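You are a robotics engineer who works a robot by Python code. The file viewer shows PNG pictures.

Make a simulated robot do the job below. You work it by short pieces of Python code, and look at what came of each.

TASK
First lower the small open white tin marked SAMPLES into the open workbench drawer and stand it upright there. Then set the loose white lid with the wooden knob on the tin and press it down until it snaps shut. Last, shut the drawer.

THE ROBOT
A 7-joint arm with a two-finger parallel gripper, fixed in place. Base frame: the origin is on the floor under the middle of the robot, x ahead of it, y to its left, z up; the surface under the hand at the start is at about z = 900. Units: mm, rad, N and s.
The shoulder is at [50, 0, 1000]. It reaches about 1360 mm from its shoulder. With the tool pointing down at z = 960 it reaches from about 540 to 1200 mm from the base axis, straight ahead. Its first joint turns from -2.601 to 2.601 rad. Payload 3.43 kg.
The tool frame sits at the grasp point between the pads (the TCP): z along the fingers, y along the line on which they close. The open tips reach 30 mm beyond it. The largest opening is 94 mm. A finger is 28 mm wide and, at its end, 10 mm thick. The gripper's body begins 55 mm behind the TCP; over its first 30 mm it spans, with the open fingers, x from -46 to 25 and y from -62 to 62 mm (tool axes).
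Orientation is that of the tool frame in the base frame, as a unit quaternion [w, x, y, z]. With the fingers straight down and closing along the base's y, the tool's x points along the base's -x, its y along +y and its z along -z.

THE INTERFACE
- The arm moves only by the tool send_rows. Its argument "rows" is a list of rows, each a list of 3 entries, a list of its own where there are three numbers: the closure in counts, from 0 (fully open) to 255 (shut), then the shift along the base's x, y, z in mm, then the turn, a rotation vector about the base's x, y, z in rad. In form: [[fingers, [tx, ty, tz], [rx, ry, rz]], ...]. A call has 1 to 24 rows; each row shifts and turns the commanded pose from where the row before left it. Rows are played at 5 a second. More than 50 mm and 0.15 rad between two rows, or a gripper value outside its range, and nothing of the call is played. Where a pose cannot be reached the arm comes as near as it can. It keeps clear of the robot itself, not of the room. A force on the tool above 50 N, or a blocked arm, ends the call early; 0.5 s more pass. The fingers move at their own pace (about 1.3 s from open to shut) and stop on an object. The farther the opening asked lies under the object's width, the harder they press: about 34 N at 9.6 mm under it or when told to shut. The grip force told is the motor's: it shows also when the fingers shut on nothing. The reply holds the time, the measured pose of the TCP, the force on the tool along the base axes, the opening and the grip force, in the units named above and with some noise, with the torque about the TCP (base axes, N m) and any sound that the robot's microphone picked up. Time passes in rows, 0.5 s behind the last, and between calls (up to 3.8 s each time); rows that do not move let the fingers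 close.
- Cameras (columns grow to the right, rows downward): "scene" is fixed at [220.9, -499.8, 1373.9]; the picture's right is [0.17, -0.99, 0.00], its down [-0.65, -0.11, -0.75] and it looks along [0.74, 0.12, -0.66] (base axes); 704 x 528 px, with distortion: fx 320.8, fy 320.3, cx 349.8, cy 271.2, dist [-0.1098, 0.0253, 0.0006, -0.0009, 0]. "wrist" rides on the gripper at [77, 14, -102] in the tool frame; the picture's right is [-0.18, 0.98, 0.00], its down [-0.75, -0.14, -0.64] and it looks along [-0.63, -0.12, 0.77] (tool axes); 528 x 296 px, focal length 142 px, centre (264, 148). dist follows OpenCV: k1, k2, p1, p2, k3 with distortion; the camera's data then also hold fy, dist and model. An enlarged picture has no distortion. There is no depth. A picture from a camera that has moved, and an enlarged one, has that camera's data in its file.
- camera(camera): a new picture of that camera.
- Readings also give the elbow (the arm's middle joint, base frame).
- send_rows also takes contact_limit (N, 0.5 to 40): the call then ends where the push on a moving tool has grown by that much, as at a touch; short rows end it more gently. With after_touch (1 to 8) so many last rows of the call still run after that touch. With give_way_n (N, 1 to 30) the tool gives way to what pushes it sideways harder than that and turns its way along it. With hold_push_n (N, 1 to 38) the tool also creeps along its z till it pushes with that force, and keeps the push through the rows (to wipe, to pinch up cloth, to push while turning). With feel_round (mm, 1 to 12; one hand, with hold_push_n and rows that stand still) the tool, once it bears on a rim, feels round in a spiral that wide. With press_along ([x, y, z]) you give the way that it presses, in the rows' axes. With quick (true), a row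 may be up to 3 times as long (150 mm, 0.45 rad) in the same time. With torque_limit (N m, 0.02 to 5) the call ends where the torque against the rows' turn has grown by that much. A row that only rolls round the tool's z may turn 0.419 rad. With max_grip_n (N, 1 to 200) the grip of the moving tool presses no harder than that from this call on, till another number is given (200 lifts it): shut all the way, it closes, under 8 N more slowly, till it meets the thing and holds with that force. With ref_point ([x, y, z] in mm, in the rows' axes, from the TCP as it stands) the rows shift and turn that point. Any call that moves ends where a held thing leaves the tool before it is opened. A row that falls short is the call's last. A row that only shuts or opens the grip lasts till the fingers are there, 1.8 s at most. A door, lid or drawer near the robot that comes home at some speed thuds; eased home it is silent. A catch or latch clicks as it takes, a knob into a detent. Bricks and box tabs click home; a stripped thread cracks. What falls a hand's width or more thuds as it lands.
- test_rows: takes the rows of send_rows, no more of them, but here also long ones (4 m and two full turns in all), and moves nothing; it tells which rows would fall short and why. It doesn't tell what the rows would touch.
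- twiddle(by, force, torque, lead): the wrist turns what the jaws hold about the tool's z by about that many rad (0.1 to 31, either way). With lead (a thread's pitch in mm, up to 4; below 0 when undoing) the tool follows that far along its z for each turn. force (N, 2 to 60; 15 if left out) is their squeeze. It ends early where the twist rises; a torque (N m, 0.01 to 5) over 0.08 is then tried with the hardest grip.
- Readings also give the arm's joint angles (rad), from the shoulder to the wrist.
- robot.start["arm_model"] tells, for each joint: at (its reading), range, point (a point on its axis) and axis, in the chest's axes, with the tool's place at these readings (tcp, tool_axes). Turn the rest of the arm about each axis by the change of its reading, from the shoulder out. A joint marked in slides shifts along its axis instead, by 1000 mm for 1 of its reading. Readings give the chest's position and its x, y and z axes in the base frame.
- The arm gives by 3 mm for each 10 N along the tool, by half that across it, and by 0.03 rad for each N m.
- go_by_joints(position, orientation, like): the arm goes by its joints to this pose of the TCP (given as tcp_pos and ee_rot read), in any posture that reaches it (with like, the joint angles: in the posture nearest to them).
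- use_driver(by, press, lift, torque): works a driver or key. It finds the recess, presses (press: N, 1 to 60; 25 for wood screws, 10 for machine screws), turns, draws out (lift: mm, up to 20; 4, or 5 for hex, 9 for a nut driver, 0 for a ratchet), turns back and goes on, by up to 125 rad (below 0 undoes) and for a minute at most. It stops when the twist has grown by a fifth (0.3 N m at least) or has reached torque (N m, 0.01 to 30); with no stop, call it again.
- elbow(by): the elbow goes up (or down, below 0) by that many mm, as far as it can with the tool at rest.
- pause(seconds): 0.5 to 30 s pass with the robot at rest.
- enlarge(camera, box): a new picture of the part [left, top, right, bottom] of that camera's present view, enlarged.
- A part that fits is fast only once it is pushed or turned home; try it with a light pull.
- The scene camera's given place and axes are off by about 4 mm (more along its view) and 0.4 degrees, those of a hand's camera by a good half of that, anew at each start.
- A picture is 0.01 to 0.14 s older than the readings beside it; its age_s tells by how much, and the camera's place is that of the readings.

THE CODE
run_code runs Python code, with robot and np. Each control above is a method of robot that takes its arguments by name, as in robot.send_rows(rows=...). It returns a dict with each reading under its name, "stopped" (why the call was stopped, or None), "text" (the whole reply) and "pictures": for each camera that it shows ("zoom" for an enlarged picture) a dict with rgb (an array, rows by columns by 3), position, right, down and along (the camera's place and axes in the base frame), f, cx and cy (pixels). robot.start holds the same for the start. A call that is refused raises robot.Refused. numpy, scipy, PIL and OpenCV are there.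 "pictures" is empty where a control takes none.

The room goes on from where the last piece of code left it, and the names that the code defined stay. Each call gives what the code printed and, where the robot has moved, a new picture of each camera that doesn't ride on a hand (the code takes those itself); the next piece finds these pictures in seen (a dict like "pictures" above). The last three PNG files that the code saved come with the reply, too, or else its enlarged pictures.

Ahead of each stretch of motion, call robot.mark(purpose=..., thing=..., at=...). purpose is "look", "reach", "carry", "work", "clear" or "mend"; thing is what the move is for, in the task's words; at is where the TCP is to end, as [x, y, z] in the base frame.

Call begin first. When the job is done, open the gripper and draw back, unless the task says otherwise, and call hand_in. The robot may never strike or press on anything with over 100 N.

Request:
begin()

```text
The code runs in /workdir/runs/start0.
t: 0.0
tcp_pos: [778.8, -607.7, 1207.7]
ee_rot: [-0.001, 0.0, 1.0, 0.0]
ft_force: [-0.2, -0.8, 0.3]
moment: [0.01, -0.02, 0.03]
grip_width: 94.1
grip_force: 0.0
joint angles: [0.695, 1.977, 0.239, 0.295, 0.0, -1.977, -0.695]
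elbow: [709.9, -547.0, 1368.4]
chest position: [0.3, 0.2, 1000.8]
chest axes: [[1.0, 0.0, 0.0], [0.0, 1.0, 0.0], [0.0, 0.0, 1.0]]
at 0 s; pictures: scene
```

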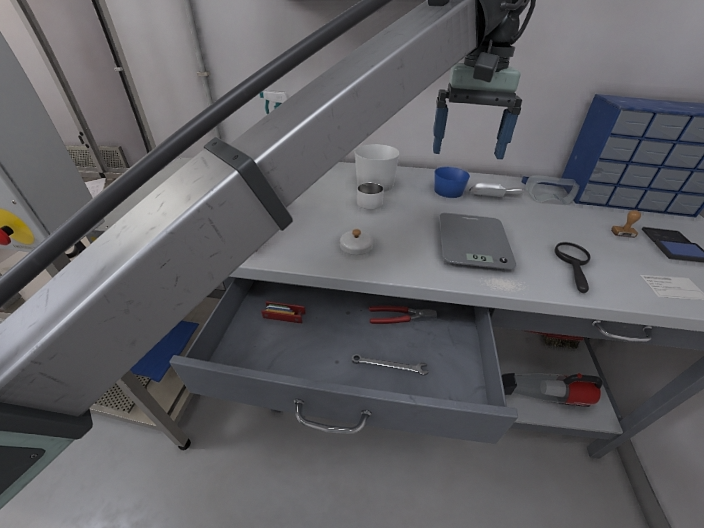

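```python
import json
from PIL import Image
print({k:v for k,v in robot.start.items() if k not in('pictures',)})
for k,p in robot.start['pictures'].items(): print(k,{a:b for a,b in p.items() if a!='rgb'})
w=robot.camera(camera='wrist')
p=w['pictures']['wrist'];print({a:b for a,b in p.items() if a!='rgb'})
Image.fromarray(p['rgb']).resize((1056,592)).save('w0.png')
z=robot.enlarge(camera='scene',box=[310,135,430,265])
z1=z['pictures']['zoom'];print({a:b for a,b in z1.items() if a!='rgb'}, z1['rgb'].shape)
Image.fromarray(z1['rgb']).save('z1.png')
z=robot.enlarge(camera='scene',box=[160,230,540,460])
z2=z['pictures']['zoom'];print({a:b for a,b in z2.items() if a!='rgb'}, z2['rgb'].shape)
Image.fromarray(z2['rgb']).save('z2.png')
```

```text
{'stopped': None, 'text': 't: 0.0\ntcp_pos: [778.8, -607.7, 1207.7]\nee_rot: [-0.001, 0.0, 1.0, 0.0]\nft_force: [-0.2, -0.8, 0.3]\nmoment: [0.01, -0.02, 0.03]\ngrip_width: 94.1\ngrip_force: 0.0\njoint angles: [0.695, 1.977, 0.239, 0.295, 0.0, -1.977, -0.695]\nelbow: [709.9, -547.0, 1368.4]\nchest position: [0.3, 0.2, 1000.8]\nchest axes: [[1.0, 0.0, 0.0], [0.0, 1.0, 0.0], [0.0, 0.0, 1.0]]', 't': 0.0, 'tcp_pos': [778.8, -607.7, 1207.7], 'ee_rot': [-0.001, 0.0, 1.0, 0.0], 'ft_force': [-0.2, -0.8, 0.3], 'moment': [0.01, -0.02, 0.03], 'grip_width': 94.1, 'grip_force': 0.0, 'joint angles': [0.695, 1.977, 0.239, 0.295, 0.0, -1.977, -0.695], 'elbow': [709.9, -547.0, 1368.4], 'chest position': [0.3, 0.2, 1000.8], 'chest axes': [[1.0, 0.0, 0.0], [0.0, 1.0, 0.0], [0.0, 0.0, 1.0]], 'arm_model': {'at': [0.69412, 1.97693, 0.23824, 0.29461, 0.0, -1.97676, -0.69412], 'range': [[-2.56563, 2.56563], [0.66323, 2.40855], [0.0, 0.33161], [0.0, 0.33161], [-2.86234, 2.86234], [-2.00713, 2.00713], [-3.00197, 3.00197]], 'point': [[50.0, 0.0, -130.0], [50.0, 0.0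, 0.0], [486.6, -363.4, 244.2], [708.7, -548.3, 368.5], [708.7, -548.3, 368.5], [779.3, -607.0, 408.0], [779.3, -607.0, 343.0]], 'axis': [[0.0, 0.0, -1.0], [-0.6397, -0.7686, 0.0], [0.7061, -0.5877, 0.395], [0.7061, -0.5877, 0.395], [0.7061, -0.5877, 0.395], [-0.6398, -0.7686, 0.0], [0.0, -0.0001, -1.0]], 'slides': [False, False, True, True, False, False, False], 'tcp': [779.3, -607.0, 208.0], 'tool_axes': [[-1.0, 0.0, 0.0], [0.0, 1.0, -0.0001], [0.0, -0.0001, -1.0]]}}
scene {'position': array([ 220.9, -499.8, 1373.9]), 'right': array([ 0.1651, -0.9863,  0.    ]), 'down': array([-0.6522, -0.1092, -0.7502]), 'along': array([ 0.7399,  0.1238, -0.6613]), 'f': 320.8, 'cx': 349.8, 'cy': 271.2, 'fy': 320.3, 'dist': array([-0.1098,  0.0253,  0.0006, -0.0009,  0.    ]), 'model': 'radial', 'age_s': 0.041}
wrist {'position': array([ 702.9, -593.7, 1309.1]), 'right': array([1.858e-01, 9.826e-01, 4.000e-04]), 'down': array([ 0.7528, -0.1426,  0.6426]), 'along': array([ 0.6315, -0.1192, -0.7662]), 'f': 141.7, 'cx': 264.0, 'cy': 148.0, 'age_s': 0.029}
{'position': array([ 702.9, -593.7, 1309.1]), 'right': array([1.858e-01, 9.826e-01, 4.000e-04]), 'down': array([ 0.7528, -0.1426,  0.6426]), 'along': array([ 0.6315, -0.1192, -0.7662]), 'f': 141.7, 'cx': 264.0, 'cy': 148.0, 'age_s': 0.029}
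{'position': array([ 220.9, -499.8, 1373.9]), 'right': array([ 0.1651, -0.9863,  0.    ]), 'down': array([-0.6522, -0.1092, -0.7502]), 'along': array([ 0.7399,  0.1238, -0.6613]), 'f': 1255.0, 'cx': 269.9, 'cy': 548.9, 'age_s': 0.041} (525, 704, 3)
{'position': array([ 220.9, -499.8, 1373.9]), 'right': array([ 0.1651, -0.9863,  0.    ]), 'down': array([-0.6522, -0.1092, -0.7502]), 'along': array([ 0.7399,  0.1238, -0.6613]), 'f': 551.9, 'cx': 350.5, 'cy': 124.1, 'age_s': 0.041} (525, 704, 3)
at 0 s; pictures: w0.png, z1.png, z2.png
```

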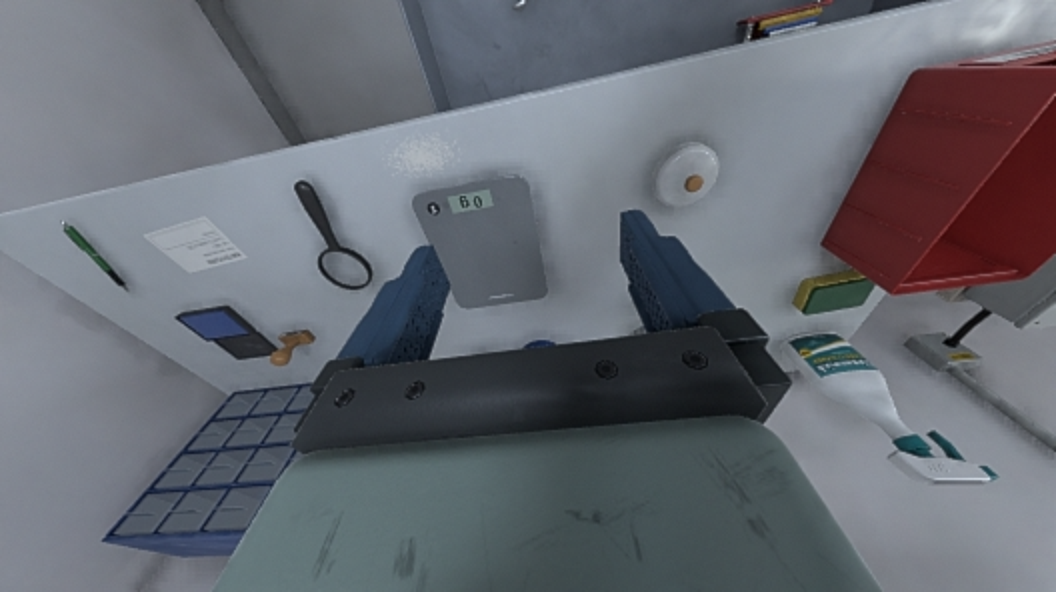

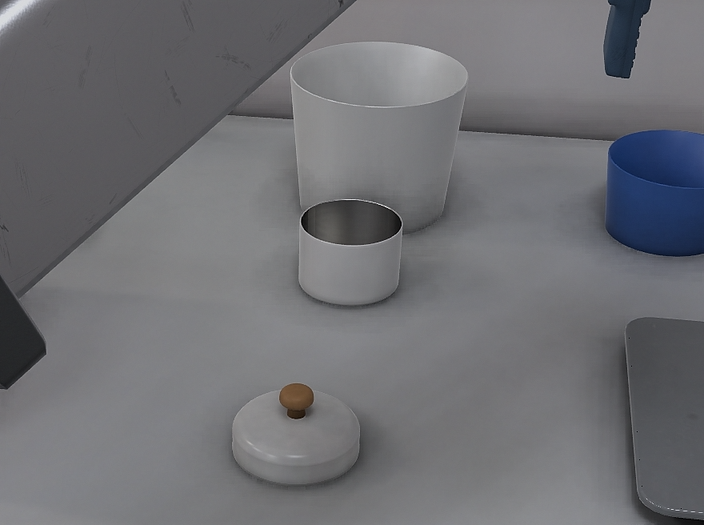

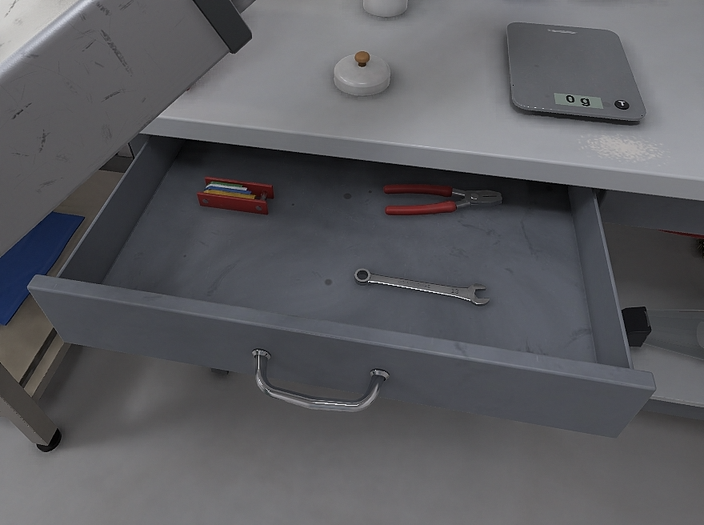

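```python
import cv2
from scipy.spatial.transform import Rotation as R
def ray(p,u,v):
    if 'dist' in p and p['dist'] is not None:
        K=np.array([[p['f'],0,p['cx']],[0,p.get('fy',p['f']),p['cy']],[0,0,1]])
        x,y=cv2.undistortPoints(np.array([[[u,v]]],float),K,np.array(p['dist']))[0,0]
    else:
        x=(u-p['cx'])/p['f'];y=(v-p['cy'])/p['f']
    d=np.array(p['along'])+x*np.array(p['right'])+y*np.array(p['down'])
    return np.array(p['position'],float),d/np.linalg.norm(d)
def onz(p,u,v,z):
    o,d=ray(p,u,v);return o+d*(z-o[2])/d[2]
def proj(p,P):
    P=np.atleast_2d(np.array(P,float))-p['position']
    c=np.stack([P@p['right'],P@p['down'],P@p['along']],1)
    if 'dist' in p and p['dist'] is not None:
        K=np.array([[p['f'],0,p['cx']],[0,p.get('fy',p['f']),p['cy']],[0,0,1]])
        return cv2.projectPoints(c,np.zeros(3),np.zeros(3),K,np.array(p['dist']))[0][:,0]
    return np.stack([p['cx']+p['f']*c[:,0]/c[:,2],p['cy']+p['f']*c[:,1]/c[:,2]],1)
def tri(*obs):
    A=np.zeros((3,3));b=np.zeros(3);rs=[]
    for p,u,v in obs:
        o,d=ray(p,u,v);M=np.eye(3)-np.outer(d,d);A+=M;b+=M@o;rs.append((o,M))
    X=np.linalg.solve(A,b)
    return X.round(1),[round(float(np.linalg.norm(M@(X-o))),1) for o,M in rs]
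def zoom(cam,box,name=None):
    z=robot.enlarge(camera=cam,box=box)['pictures']['zoom']
    if name: Image.fromarray(z['rgb']).save(name)
    return z
w0=p
s0=robot.start['pictures']['scene']
zt=zoom('scene',[340,172,400,217],'zt.png')
zl=zoom('scene',[327,220,387,265],'zl.png')
zwl=zoom('wrist',[309,62,379,112],'zwl.png')
for z in (zt,zl,zwl): print(z['f'],z['cx'],z['cy'],z['rgb'].shape)
```

```text
3636.5 119.1 1142.0 (525, 704, 3)
3712.6 267.9 596.1 (525, 704, 3)
839.0 -209.6 509.1 (296, 528, 3)
at 0 s; pictures: zt.png, zl.png, zwl.png
```

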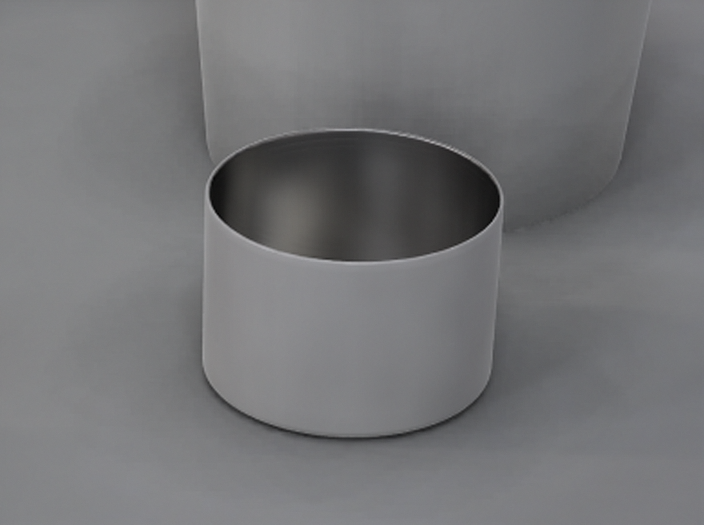

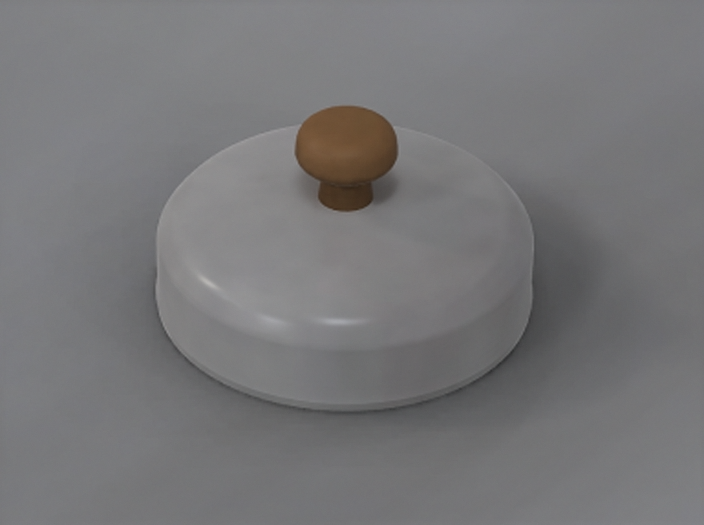

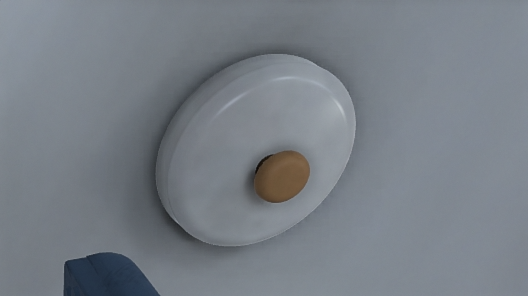

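```python
print('knob',tri((zl,346,146),(zwl,282,177)))
for z in (895,900,905):
    print(z,'tin bottom front',onz(zt,347,437,z).round(1),'lid front',onz(zl,345,411,z).round(1))
zw1=zoom('wrist',[190,0,430,135],'zw1.png')
zs1=zoom('scene',[230,250,400,360],'zs1.png')
zs2=zoom('scene',[420,200,530,290],'zs2.png')
```

```text
knob (array([ 866.4, -405.9,  928.6]), [3.3, 3.3])
895 tin bottom front [1034.8 -422.6  895. ] lid front [ 816.4 -416.3  895. ]
900 tin bottom front [1026.3 -423.4  900. ] lid front [ 810.2 -417.2  900. ]
905 tin bottom front [1017.8 -424.2  905. ] lid front [ 804.  -418.1  905. ]
at 0 s; pictures: zw1.png, zs1.png, zs2.png
```

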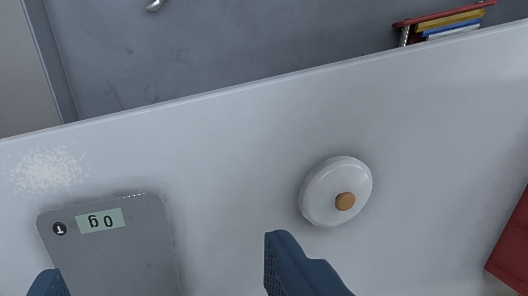

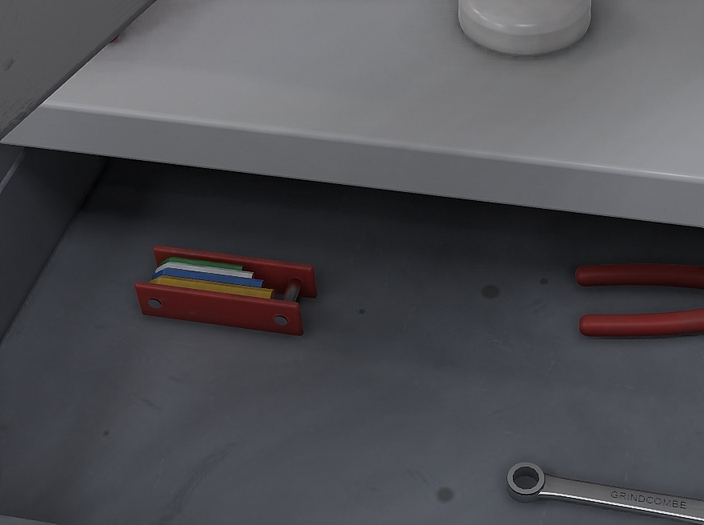

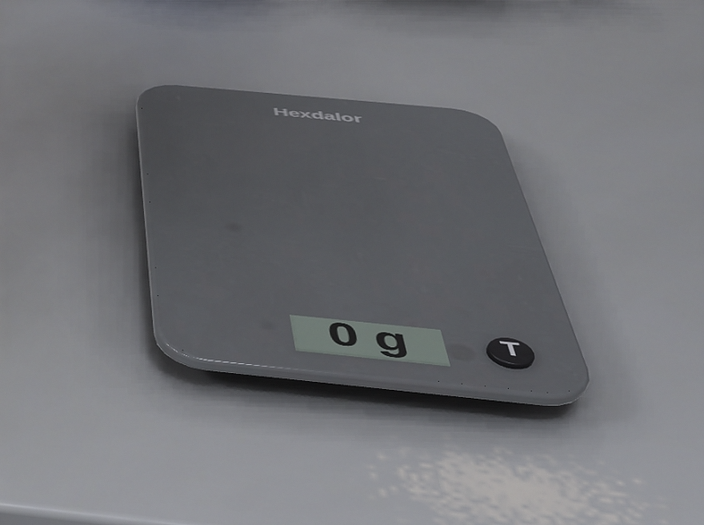

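```python
print('T',tri((zs2,510,350),(zw1,59,228)))
for a,b in [((290,315),(126,225)),((441,330),(81,233)),((449,366),(75,216)),((295,351),(120,208))]:
    print(tri((zs2,*a),(zw1,*b)))
zf=zoom('scene',[420,80,535,166],'zf.png')
zw2=zoom('wrist',[350,0,430,45],'zw2.png')
zw3=zoom('wrist',[195,0,295,60],'zw3.png')
tcp=np.array(robot.start['tcp_pos'])
for s in (1,-1):
    for dy in (47,57):
        print(s,dy,proj(zf,[tcp+[dx,s*dy,-30] for dx in(-14,0,14)]).round(1).tolist())
```

```text
T (array([ 842.2, -761.8,  908. ]), [0.3, 0.3])
(array([ 855.9, -675. ,  904.6]), [1.9, 1.9])
(array([ 855.5, -737.2,  904.7]), [0.9, 0.9])
(array([ 831.9, -736.6,  904.4]), [0.8, 0.8])
(array([ 833.1, -675.9,  903.3]), [0.9, 0.9])
1 47 [[118.9, 442.8], [116.8, 426.5], [114.9, 410.8]]
1 57 [[86.0, 440.8], [84.6, 424.6], [83.3, 409.0]]
-1 47 [[435.3, 462.0], [426.9, 444.9], [418.9, 428.5]]
-1 57 [[469.8, 464.1], [460.7, 446.9], [452.0, 430.5]]
at 0 s; pictures: zf.png, zw2.png, zw3.png
```

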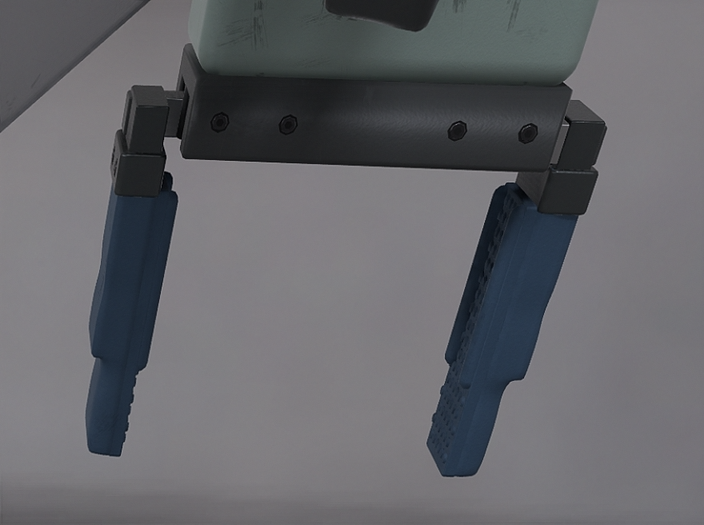

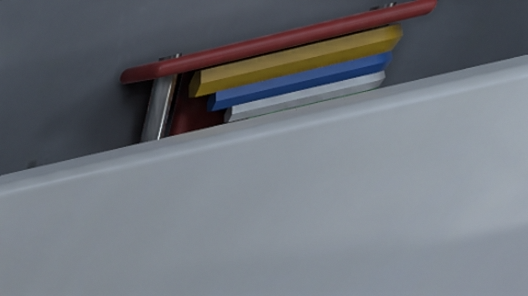

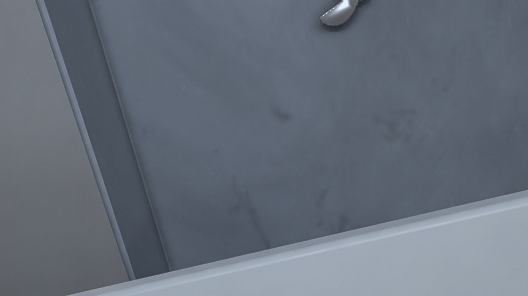

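```python
print(zf['f'])
print('edge wrist',[onz(zw3,u,v,900).round(1) for u,v in [(69,295),(527,190)]],[onz(zw2,u,v,900).round(1) for u,v in [(0,175),(527,54)]])
print('edge wrist hl',[onz(zw3,u,v,900).round(1) for u,v in [(120,295),(527,201)]],[onz(zw2,u,v,900).round(1) for u,v in [(0,194),(260,130)]])
print('edge scene',[onz(zs1,u,v,900).round(1) for u,v in [(50,103),(700,178)]])
for z in (930,935,940): print('knob',z,onz(zwl,282,177,z).round(1),onz(zl,346,146,z).round(1))
print('hex corner', tri((zs1,302,305),(zw2,122,78)), tri((zs1,137,284),(zw2,436,4)))
zs3=zoom('scene',[400,300,520,390],'zs3.png')
zs4=zoom('scene',[280,375,385,450],'zs4.png')
zs5=zoom('scene',[160,270,290,400],'zs5.png')
```

```text
1690.1
edge wrist [array([ 733.2, -746.7,  900. ]), array([ 733.7, -519.5,  900. ])] [array([ 733.7, -407.8,  900. ]), array([ 734., -251.,  900.])]
edge wrist hl [array([ 737.9, -721.6,  900. ]), array([ 737.8, -519.7,  900. ])] [array([ 738.9, -406.8,  900. ]), array([ 737.7, -326.7,  900. ])]
edge scene [array([ 725.3, -161.8,  900. ]), array([ 724.5, -523. ,  900. ])]
knob 930 [ 867.3 -403.1  930. ] [ 861.  -409.3  930. ]
knob 935 [ 865.1 -405.6  935. ] [ 853.8 -410.3  935. ]
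knob 940 [ 862.9 -408.1  940. ] [ 846.6 -411.3  940. ]
hex corner (array([ 721.4, -295.3,  756.7]), [2.0, 2.0]) (array([ 720.2, -185.4,  762.6]), [3.9, 3.9])
at 0 s; pictures: zs3.png, zs4.png, zs5.png
```

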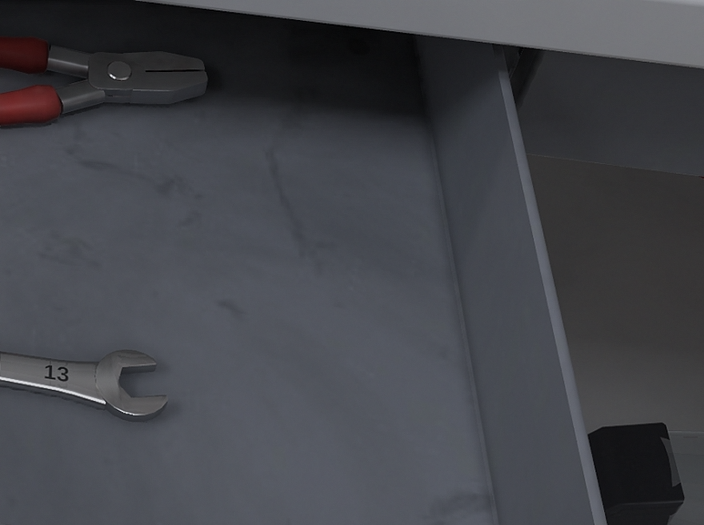

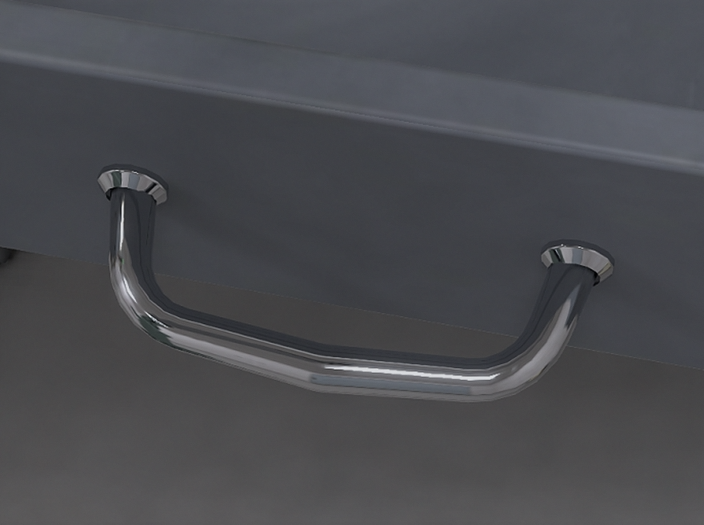

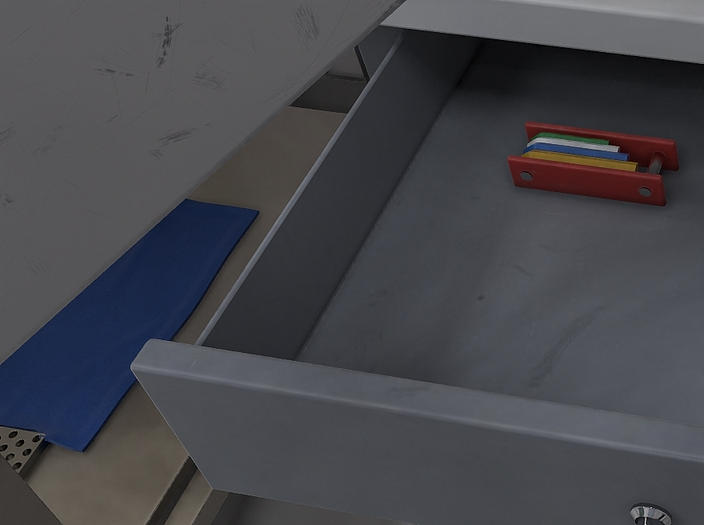

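```python
from scipy.optimize import least_squares
def corr(p,c):
    q=dict(p);Rm=R.from_rotvec(c[3:6]).as_matrix()
    q['position']=np.array(p['position'])+c[:3]
    for k in('right','down','along'): q[k]=Rm@np.array(p[k])
    return q
pairs=[((zl,346,146),(zwl,282,177)),((zs2,510,350),(zw1,59,228)),((zs2,290,315),(zw1,126,225)),((zs2,441,330),(zw1,81,233)),((zs2,449,366),(zw1,75,216)),((zs2,295,351),(zw1,120,208)),
((zs1,302,305),(zw2,122,78)),((zs1,137,284),(zw2,436,4)),((zs3,166,397),(zw3,321,18))]
def res(x):
    cs=x[:6];cw=x[6:12];r=[]
    for (a,ua,va),(b,ub,vb) in pairs:
        o1,d1=ray(corr(a,cs),ua,va);o2,d2=ray(corr(b,cw),ub,vb)
        n=np.cross(d1,d2);n/=np.linalg.norm(n);r.append((o1-o2)@n/0.7)
    f=corr(zf,cs)
    r+=list((proj(f,tcp+[-12,47,-30])[0]-[121,456])/4);r+=list((proj(f,tcp+[-12,-47,-30])[0]-[441,476])/4)
    for u,v in [(50,103),(700,178)]:
        r.append((onz(corr(zs1,cs),u,v,899.5)[0]-(onz(corr(zw2,cw),0,175,898)[0]+1.5))/2)
    r+=list(cs[:3]/3)+list(cs[3:]/0.005)+list(cw[:3]/1.5)+list(cw[3:]/0.003)
    return np.array(r)
sol=least_squares(res,np.zeros(12),x_scale=[1,1,1,.001,.001,.001]*2)
cs=sol.x[:6];cw=sol.x[6:];print(cs.round(4),cw.round(4),res(sol.x).round(1))
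for (a,ua,va),(b,ub,vb) in pairs: print(tri((corr(a,cs),ua,va),(corr(b,cw),ub,vb)))
def fitcirc(p,pts,z):
    P=np.array([onz(p,u,v,z)[:2] for u,v in pts])
    A=np.c_[2*P,np.ones(len(P))];s=np.linalg.lstsq(A,(P**2).sum(1),rcond=None)[0]
    r=np.sqrt(s[2]+s[0]**2+s[1]**2);return s[:2].round(1),round(r,2),(np.linalg.norm(P-s[:2],axis=1)-r).round(1)
Z=corr(zt,cs)
print('tin bottom',fitcirc(Z,[(203,368),(225,403),(280,429),(347,437),(420,429),(470,405),(491,372)],901))
for z in(950,953,956,959): print('rim',z,fitcirc(Z,[(205,194),(353,128),(503,202),(353,265),(250,145),(455,150),(250,243),(455,249)],z))
Z=corr(z1,cs)
print('tub bottom',fitcirc(Z,[(300,205),(403,231),(430,224),(444,208)],901))
for z in(1000,1015,1030): print('tub rim',z,fitcirc(Z,[(290,71),(378,41),(468,77),(380,107)],z))
Z=corr(z2,cs)
for z in (850,860,870): print('front top',z,[onz(Z,u,v,z).round(0).tolist() for u,v in[(27,289),(36,275),(655,390),(652,373)]])
for z in (745,755,765): print('floor',z,[onz(Z,u,v,z).round(0).tolist() for u,v in[(362,276),(485,297),(386,211),(385,190),(267,214),(199,206),(328,282),(347,196),(66,342),(617,437)]])
```

```text
[ 2.3256e+00  4.2093e+00 -3.9901e+00 -2.6000e-03 -1.1100e-02 -3.8000e-03] [ 5.8000e-01 -1.2328e+00  2.1319e+00 -1.0000e-03  4.6000e-03  4.6000e-03] [-3.2  1.9 -1.5  0.4  1.1  1.6 12.1 -4.5 -8.3  0.6 -0.8 -0.4 -0.8  1.1
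  0.5  0.8  1.4 -1.3 -0.5 -2.2 -0.8  0.4 -0.8  1.4 -0.3  1.5  1.5]
(array([ 861.7, -408.7,  938.3]), [1.1, 1.1])
(array([ 838.4, -757.8,  919.3]), [0.7, 0.7])
(array([ 851.3, -672.6,  916.4]), [0.5, 0.5])
(array([ 851.1, -733.5,  916.5]), [0.1, 0.1])
(array([ 828.3, -733.1,  915.7]), [0.4, 0.4])
(array([ 829.3, -673.6,  914.6]), [0.6, 0.6])
(array([ 718.3, -301.6,  771.8]), [4.3, 4.3])
(array([ 716.6, -194.5,  777.9]), [1.6, 1.6])
(array([ 641.3, -609. ,  733.4]), [2.9, 2.9])
tin bottom (array([1077.9, -418.2]), np.float64(37.8), array([-0.3,  0.2,  0.5, -0.3, -0.2, -0.2,  0.3]))
rim 950 (array([1076.1, -418.2]), np.float64(37.79), array([-0.2,  0.4,  0. ,  0.2, -0. , -0.3,  0. , -0.1]))
rim 953 (array([1070. , -418.8]), np.float64(37.52), array([-0.2,  0.4,  0. ,  0.2, -0. , -0.3,  0. , -0.1]))
rim 956 (array([1063.9, -419.3]), np.float64(37.25), array([-0.2,  0.4,  0. ,  0.2, -0. , -0.3,  0. , -0.1]))
rim 959 (array([1057.8, -419.9]), np.float64(36.98), array([-0.2,  0.4,  0. ,  0.2, -0. , -0.3,  0. , -0.1]))
tub bottom (array([1219.3, -422.2]), np.float64(61.67), array([ 0.1, -0.9,  1.2, -0.5]))
tub rim 1000 (array([1241.9, -419.7]), np.float64(72.13), array([-0.6,  0.5, -0.6,  0.6]))
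tub rim 1015 (array([1200.6, -422.8]), np.float64(69.21), array([-0.6,  0.5, -0.6,  0.6]))
tub rim 1030 (array([1159.3, -425.8]), np.float64(66.28), array([-0.5,  0.5, -0.5,  0.6]))
front top 850 [[495.0, -104.0, 850.0], [512.0, -103.0, 850.0], [493.0, -740.0, 850.0], [509.0, -741.0, 850.0]]
front top 860 [[489.0, -111.0, 860.0], [507.0, -110.0, 860.0], [487.0, -735.0, 860.0], [503.0, -737.0, 860.0]]
front top 870 [[484.0, -119.0, 870.0], [501.0, -118.0, 870.0], [482.0, -731.0, 870.0], [498.0, -732.0, 870.0]]
floor 745 [[639.0, -446.0, 745.0], [634.0, -605.0, 745.0], [754.0, -464.0, 745.0], [795.0, -458.0, 745.0], [720.0, -294.0, 745.0], [718.0, -191.0, 745.0], [623.0, -403.0, 745.0], [774.0, -403.0, 745.0], [492.0, -113.0, 745.0], [489.0, -738.0, 745.0]]
floor 755 [[633.0, -447.0, 755.0], [628.0, -603.0, 755.0], [746.0, -465.0, 755.0], [786.0, -459.0, 755.0], [712.0, -297.0, 755.0], [710.0, -196.0, 755.0], [617.0, -405.0, 755.0], [765.0, -405.0, 755.0], [487.0, -119.0, 755.0], [485.0, -734.0, 755.0]]
floor 765 [[626.0, -447.0, 765.0], [621.0, -601.0, 765.0], [737.0, -465.0, 765.0], [777.0, -459.0, 765.0], [704.0, -300.0, 765.0], [703.0, -201.0, 765.0], [610.0, -406.0, 765.0], [756.0, -406.0, 765.0], [483.0, -125.0, 765.0], [481.0, -730.0, 765.0]]
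at 0 s; pictures: none, as the robot has not moved
```

```python
pairs[-1]=((zs3,156,364),(zw3,321,18))
zh=zoom('scene',[255,292,315,337],'zh.png')
sol=least_squares(res,np.zeros(12),x_scale=[1,1,1,.001,.001,.001]*2,loss='soft_l1')
cs=sol.x[:6];cw=sol.x[6:];print(cs.round(4),cw.round(4),res(sol.x).round(1))
for (a,ua,va),(b,ub,vb) in pairs: print(tri((corr(a,cs),ua,va),(corr(b,cw),ub,vb)))
Z=corr(zt,cs)
print('tin bottom',fitcirc(Z,[(203,368),(225,403),(280,429),(347,437),(420,429),(470,405),(491,372)],901))
for z in(947,950,953): print('rim',z,fitcirc(Z,[(205,194),(353,128),(503,202),(353,265),(250,145),(455,150),(250,243),(455,249)],z))
zg=zoom('wrist',[150,90,400,230],'zg.png')
```

```text
[ 1.1914e+00  1.2540e+00  7.9550e-01  1.6000e-03 -6.3000e-03  7.0000e-04] [-3.174e-01  5.460e-02 -9.553e-01 -7.000e-04  1.300e-03  1.100e-03] [-0.2  0.9 -1.6 -0.2  0.1  1.2 14.7 -1.  -0.7  0.4  0.3 -0.7  0.   0.2
 -0.4  0.4  0.4  0.3  0.3 -1.3  0.1 -0.2  0.  -0.6 -0.2  0.4  0.4]
(array([ 862.9, -407.1,  936.5]), [0.1, 0.1])
(array([ 837.3, -756.1,  919.2]), [0.3, 0.3])
(array([ 850.5, -671.3,  916.2]), [0.5, 0.5])
(array([ 850.1, -731.9,  916.4]), [0.1, 0.1])
(array([ 827.4, -731.6,  915.5]), [0.0, 0.0])
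(array([ 828.7, -672.3,  914.4]), [0.4, 0.4])
(array([ 720.5, -297.7,  765.9]), [5.2, 5.2])
(array([ 719.4, -188.5,  770.8]), [0.3, 0.3])
(array([ 644.6, -604.4,  746.7]), [0.2, 0.2])
tin bottom (array([1076.4, -415.2]), np.float64(37.91), array([-0.3,  0.2,  0.4, -0.3, -0.1, -0.1,  0.2]))
rim 947 (array([1080.9, -414.8]), np.float64(37.99), array([-0.1,  0.2,  0.2,  0. ,  0.1, -0.5, -0.2,  0.1]))
rim 950 (array([1074.8, -415.4]), np.float64(37.72), array([-0.1,  0.2,  0.2,  0. ,  0.1, -0.5, -0.2,  0.1]))
rim 953 (array([1068.8, -415.9]), np.float64(37.46), array([-0.1,  0.2,  0.2,  0. ,  0.1, -0.4, -0.2,  0.1]))
at 0 s; pictures: zh.png, zg.png
```

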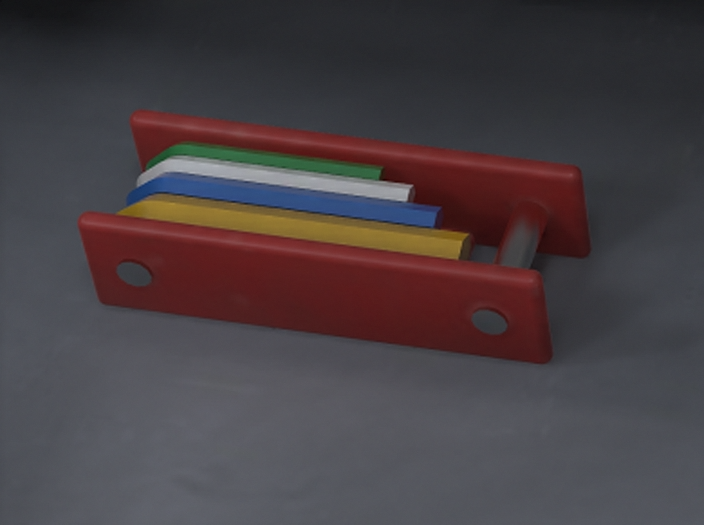

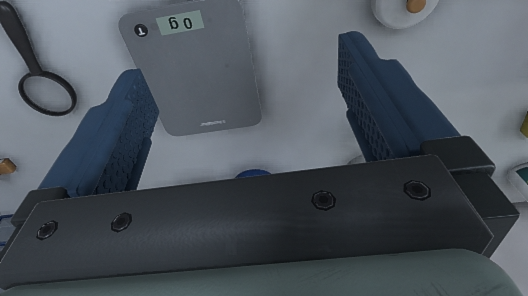

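```python
print('bin base',[onz(w0,u/2,v/2,900).round(0).tolist() for u,v in[(913,72),(822,243)]], onz(corr(zs1,cs),115,41,900).round(0))
for z in (1000,1020,1040,1060): print(z,onz(w0,890/2,293/2,z).round(0))
def q2R(q): return R.from_quat([q[1],q[2],q[3],q[0]])
RD=q2R([0,0,1,0])
last=robot.start
def show(r):
    print({k:r.get(k) for k in('stopped','t','tcp_pos','ee_rot','ft_force','moment','grip_width','grip_force')})
    ex=[l for l in r['text'].split('\n') if l.split(':')[0] not in('t','tcp_pos','ee_rot','ft_force','moment','grip_width','grip_force','chest position','chest axes','elbow')]
    print(ex)
def path(pts,g,Rt=None,step=38,blend=40,p0=None,R0=None,nmin=2,g0=None,rstep=0.11):
    p0=np.array(last['tcp_pos'] if p0 is None else p0,float);R0=q2R(last['ee_rot']) if R0 is None else R0
    P=[p0]+[np.array(a,float) for a in pts];C=[P[0]]
    for i in range(1,len(P)-1):
        a,b,c=P[i-1],P[i],P[i+1]
        la,lc=np.linalg.norm(a-b),np.linalg.norm(c-b)
        s=b+(a-b)/la*min(blend,la/2);e=b+(c-b)/lc*min(blend,lc/2)
        C+=[(1-t)**2*s+2*t*(1-t)*b+t*t*e for t in np.linspace(0,1,20)]
    C.append(P[-1]);C=np.array(C);S=np.r_[0,np.cumsum(np.linalg.norm(np.diff(C,axis=0),axis=1))]
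    rv=np.zeros(3) if Rt is None else (Rt*R0.inv()).as_rotvec()
    for n in range(nmin,60):
        k=np.arange(n)+.5;w=np.minimum(1,np.minimum(k,n-k)/2.5);w/=w.sum()
        if w.max()*S[-1]<=step and w.max()*np.linalg.norm(rv)<=rstep: break
    s=np.r_[0,np.cumsum(w)]*S[-1]
    Q=np.stack([np.interp(s,S,C[:,i]) for i in range(3)],1)
    return [[int(g),(Q[i+1]-Q[i]).round(3).tolist(),(rv*w[i]).round(5).tolist()] for i in range(n)]
def go(rows,**kw):
    global last
    last=robot.send_rows(rows=rows,**kw);show(last);return last
rows=path([[1040,-432,1100],[1074,-415,1030]],0)
print(len(rows));print(robot.test_rows(rows=rows+[[0,[0,0,-95],[0,0,0]],[0,[0,0,90],[0,0,0]],[0,[-454,80,0],[0,0,0]],[0,[0,0,-250],[0,0,0]]])['text'])
```

```text
bin base [[796.0, -167.0, 900.0], [1018.0, -166.0, 900.0]] [ 795. -170.  900.]
1000 [1047. -139. 1000.]
1020 [1025. -168. 1020.]
1040 [1003. -197. 1040.]
1060 [ 980. -227. 1060.]
14
every row is in reach
at 0 s; pictures: scene
```

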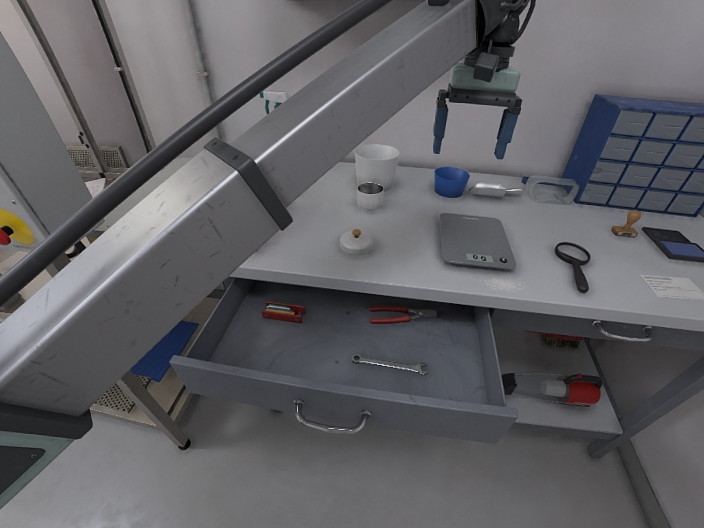

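```python
robot.mark(purpose='reach',thing='small open white tin marked SAMPLES',at=[1075,-415,938])
go(path([[1060,-422,1090],[1074,-415,1010]],0,Rt=RD))
print(last['pictures'].keys())
w1=robot.camera(camera='wrist')['pictures']['wrist']
Image.fromarray(w1['rgb']).resize((1056,592),Image.LANCZOS).save('w1.png')
c=proj(w1,[1076,-415,935])[0];print(c)
zt1=zoom('wrist',[int(c[0]-70),int(c[1]-40),int(c[0]+70),int(c[1]+40)])
Image.fromarray(zt1['rgb']).resize((1056,592),Image.LANCZOS).save('zt1.png')
```

```text
{'stopped': None, 't': 3.2, 'tcp_pos': [1076.0, -414.9, 1009.4], 'ee_rot': [-0.001, 0.0, 1.0, 0.0], 'ft_force': [-0.3, 0.4, 0.4], 'moment': [-0.01, -0.01, 0.05], 'grip_width': 94.1, 'grip_force': 0.0}
['joint angles: [0.384, 1.758, 0.29, 0.337, 0.0, -1.758, -0.384]', "joints allow a turn about the tool's z of: [3.316, -2.618]"]
dict_keys([])
[263.93011928 107.46162047]
at 3 s; pictures: scene, w1.png, zt1.png
```

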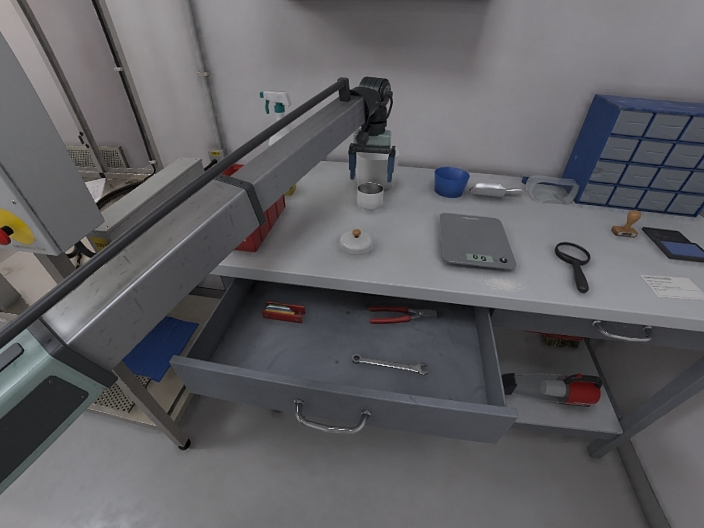

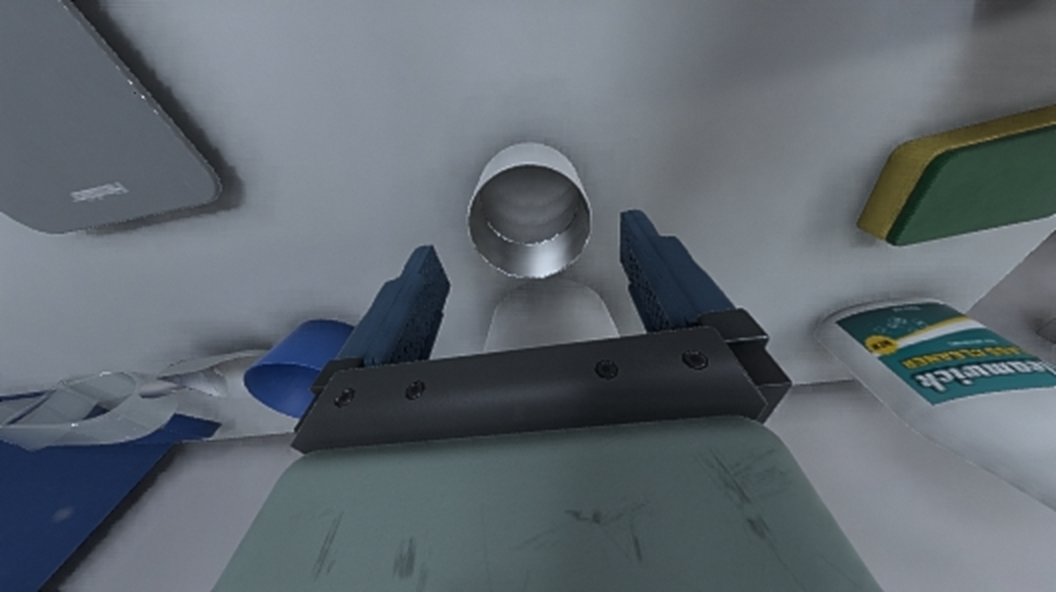

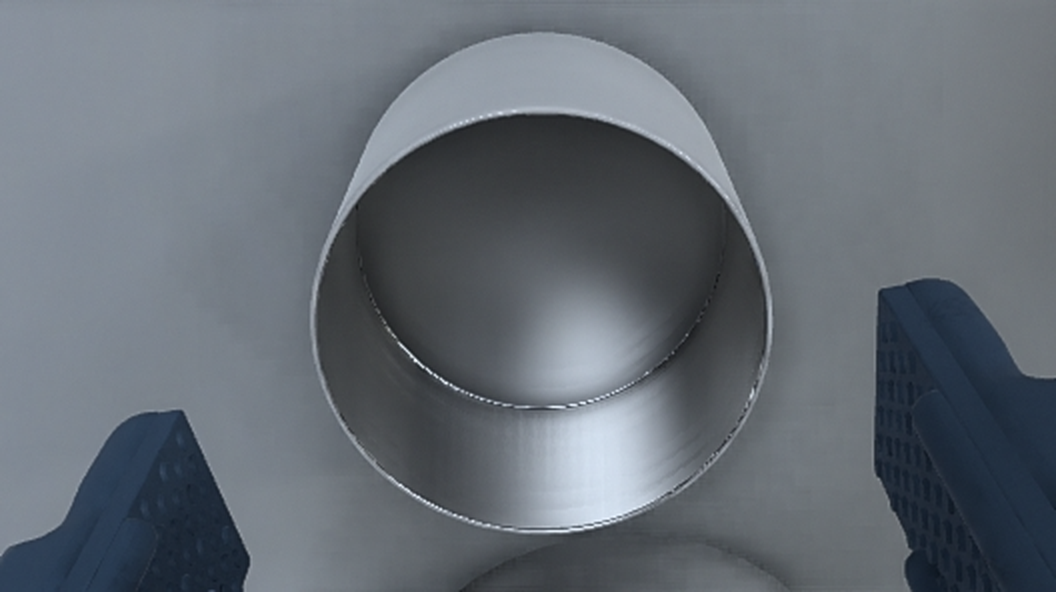

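```python
rim=[(u/2,v/2) for u,v in[(310,322),(773,315),(545,533),(540,106),(352,205),(730,200),(370,463),(715,458)]]
for z in(946,949,952): print(z,fitcirc(zt1,rim,z))
bot=[(u/2,v/2) for u,v in[(540,32),(450,57),(400,98),(630,55),(685,100)]]
for z in(899,901,903): print(z,fitcirc(zt1,bot,z))
ib=[(u/2,v/2) for u,v in[(358,250),(400,345),(470,394),(540,407),(620,390),(690,330),(722,255)]]
for z in(900,902,904): print(z,fitcirc(zt1,ib,z))
rr=[robot.camera(camera='wrist') for i in range(5)]
print([r.get('tcp_pos') for r in rr],[r['pictures']['wrist']['position'] for r in rr])
print('finger tips',[onz(zt1,u/2,v/2,1009.4-30).round(1) for u,v in[(879,291),(875,470),(182,410),(250,562)]])
zt2=zoom('scene',[330,135,410,215],'zt2.png')
```

```text
946 (array([1080.3, -414.7]), np.float64(38.77), array([ 0.3,  0.3, -0.1,  0.1, -0.4, -0.2,  0.1, -0.2]))
949 (array([1078.8, -414.4]), np.float64(38.06), array([ 0.3,  0.3, -0.1,  0.1, -0.4, -0.2,  0.1, -0.2]))
952 (array([1077.3, -414.2]), np.float64(37.35), array([ 0.3,  0.3, -0.1,  0.1, -0.4, -0.2,  0.1, -0.2]))
899 (array([1078.8, -414.2]), np.float64(37.46), array([ 0.1, -0. ,  0. , -0.1,  0. ]))
901 (array([1078.1, -414.1]), np.float64(37.1), array([ 0.1, -0. ,  0. , -0. ,  0. ]))
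903 (array([1077.3, -414. ]), np.float64(36.75), array([ 0.1, -0. ,  0. , -0. ,  0. ]))
900 (array([1080.2, -414.7]), np.float64(37.34), array([-0.1,  0.2, -0. , -0.2,  0.1, -0.1,  0.1]))
902 (array([1079.4, -414.6]), np.float64(36.98), array([-0.1,  0.2, -0. , -0.2,  0.1, -0.1,  0.1]))
904 (array([1078.6, -414.5]), np.float64(36.63), array([-0.1,  0.1, -0. , -0.2,  0.1, -0.1,  0.1]))
[None, None, None, None, None] [array([ 999.3, -400.5, 1110.4]), array([ 999.3, -400.5, 1110.4]), array([ 999.3, -400.5, 1110.4]), array([ 999.3, -400.5, 1110.4]), array([ 999.3, -400.5, 1110.4])]
finger tips [array([1063.7, -366.9,  979.4]), array([1091.9, -366.9,  979.4]), array([1063.6, -463.5,  979.4]), array([1091.2, -463.7,  979.4])]
at 3 s; pictures: zt2.png
```

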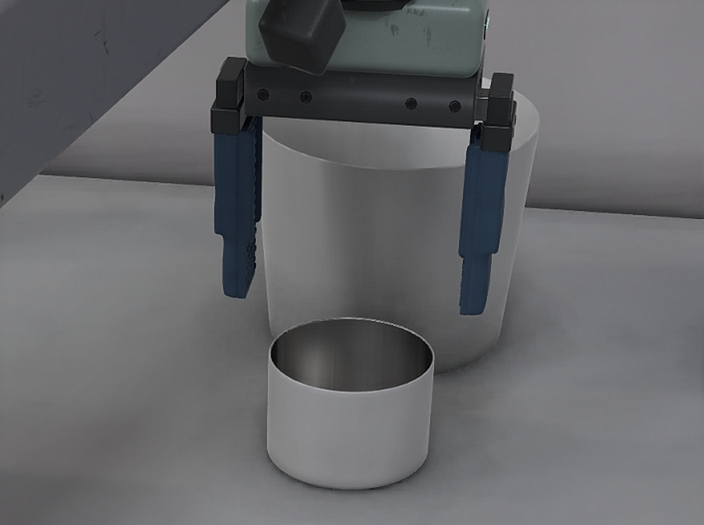

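```python
robot.mark(purpose='reach',thing='small open white tin marked SAMPLES',at=[1078,-414.5,943])
rows=path([[1078,-414.5,943]],0,step=22)+[[255,[0,0,0],[0,0,0]]]
go(rows,max_grip_n=16)
w2=robot.camera(camera='wrist')['pictures']['wrist']
c=proj(w2,[1078,-414.5,945])[0];print(c)
zt3=zoom('wrist',[int(c[0]-90),int(c[1]-55),int(c[0]+90),int(c[1]+45)])
Image.fromarray(zt3['rgb']).resize((1056,592),Image.LANCZOS).save('zt3.png')
zt4=zoom('scene',[330,145,410,225],'zt4.png')
grasp_tin=dict(last)
```

```text
{'stopped': None, 't': 6.2, 'tcp_pos': [1076.1, -413.1, 943.4], 'ee_rot': [-0.001, 0.0, 1.0, 0.0], 'ft_force': [0.1, -0.7, 2.3], 'moment': [-0.01, 0.02, -0.02], 'grip_width': 76.7, 'grip_force': 13.7}
['joint angles: [0.382, 1.7, 0.284, 0.332, 0.0, -1.7, -0.382]', "joints allow a turn about the tool's z of: [3.316, -2.618]"]
[261.75375598 143.88428736]
at 6 s; pictures: scene, zt3.png, zt4.png
```

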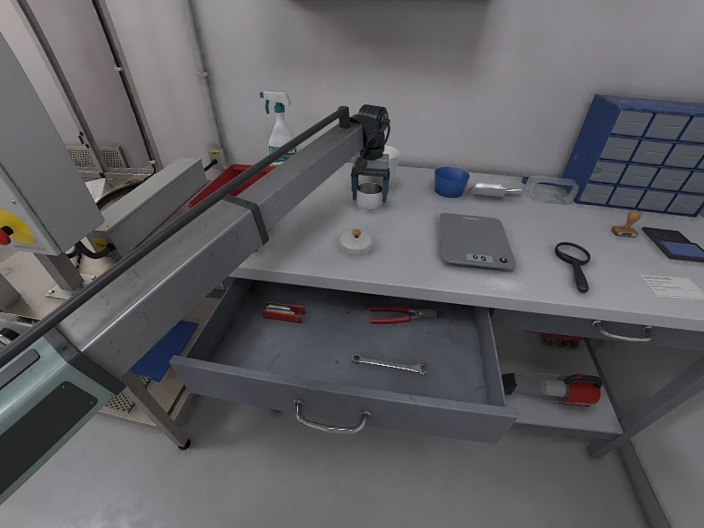

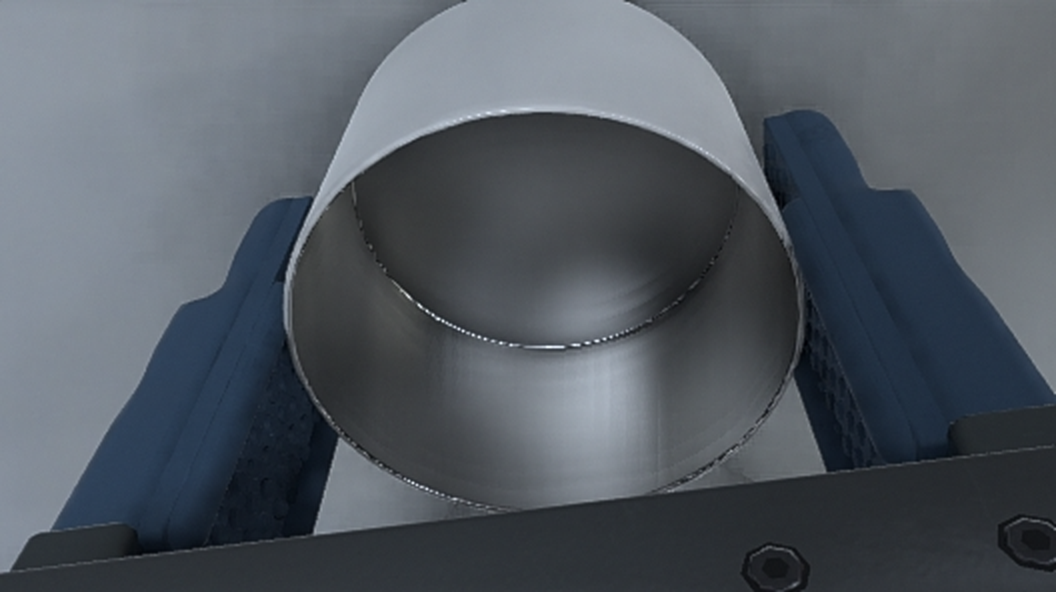

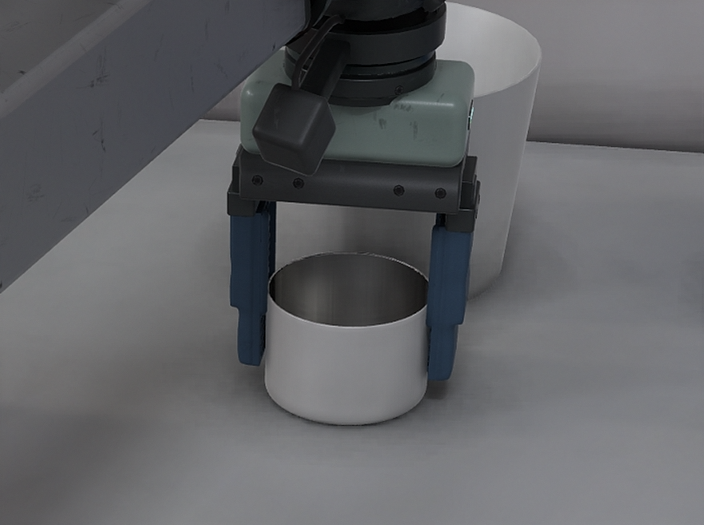

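```python
rim3=[(u/2,v/2) for u,v in[(285,300),(805,300),(545,105),(340,178),(740,170),(345,440),(745,445),(460,506),(660,494)]]
for z in(946,949,952): print(z,fitcirc(zt3,rim3,z))
robot.mark(purpose='carry',thing='small open white tin marked SAMPLES',at=[622,-340,787])
rows=path([[1070,-412,1025],[622,-340,1025],[622,-340,850]],255,Rt=RD,blend=60,step=40)
print(len(rows))
go(rows)
w3=robot.camera(camera='wrist')['pictures']['wrist']
Image.fromarray(w3['rgb']).resize((1056,592),Image.LANCZOS).save('w3.png')
zs6=zoom('scene',[230,250,440,405],'zs6.png')
```

```text
946 (array([1081.5, -413.1]), np.float64(40.18), array([-0.2, -0.3, -0.1,  0.3,  0.2, -0.4,  0.3,  0.4, -0.3]))
949 (array([1079.1, -412.7]), np.float64(38.98), array([-0.2, -0.3, -0.1,  0.3,  0.2, -0.3,  0.2,  0.4, -0.3]))
952 (array([1076.7, -412.2]), np.float64(37.77), array([-0.2, -0.3, -0.1,  0.3,  0.2, -0.3,  0.2,  0.4, -0.2]))
20
{'stopped': None, 't': 10.6, 'tcp_pos': [621.1, -341.7, 851.7], 'ee_rot': [0.0, 0.0, 1.0, 0.0], 'ft_force': [0.0, 0.6, -0.6], 'moment': [-0.02, 0.0, -0.03], 'grip_width': 76.4, 'grip_force': 17.1}
['joint angles: [0.539, 1.648, 0.065, 0.103, 0.0, -1.644, -0.539]', "joints allow a turn about the tool's z of: [3.491, -2.443]"]
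at 11 s; pictures: scene, w3.png, zs6.png
```

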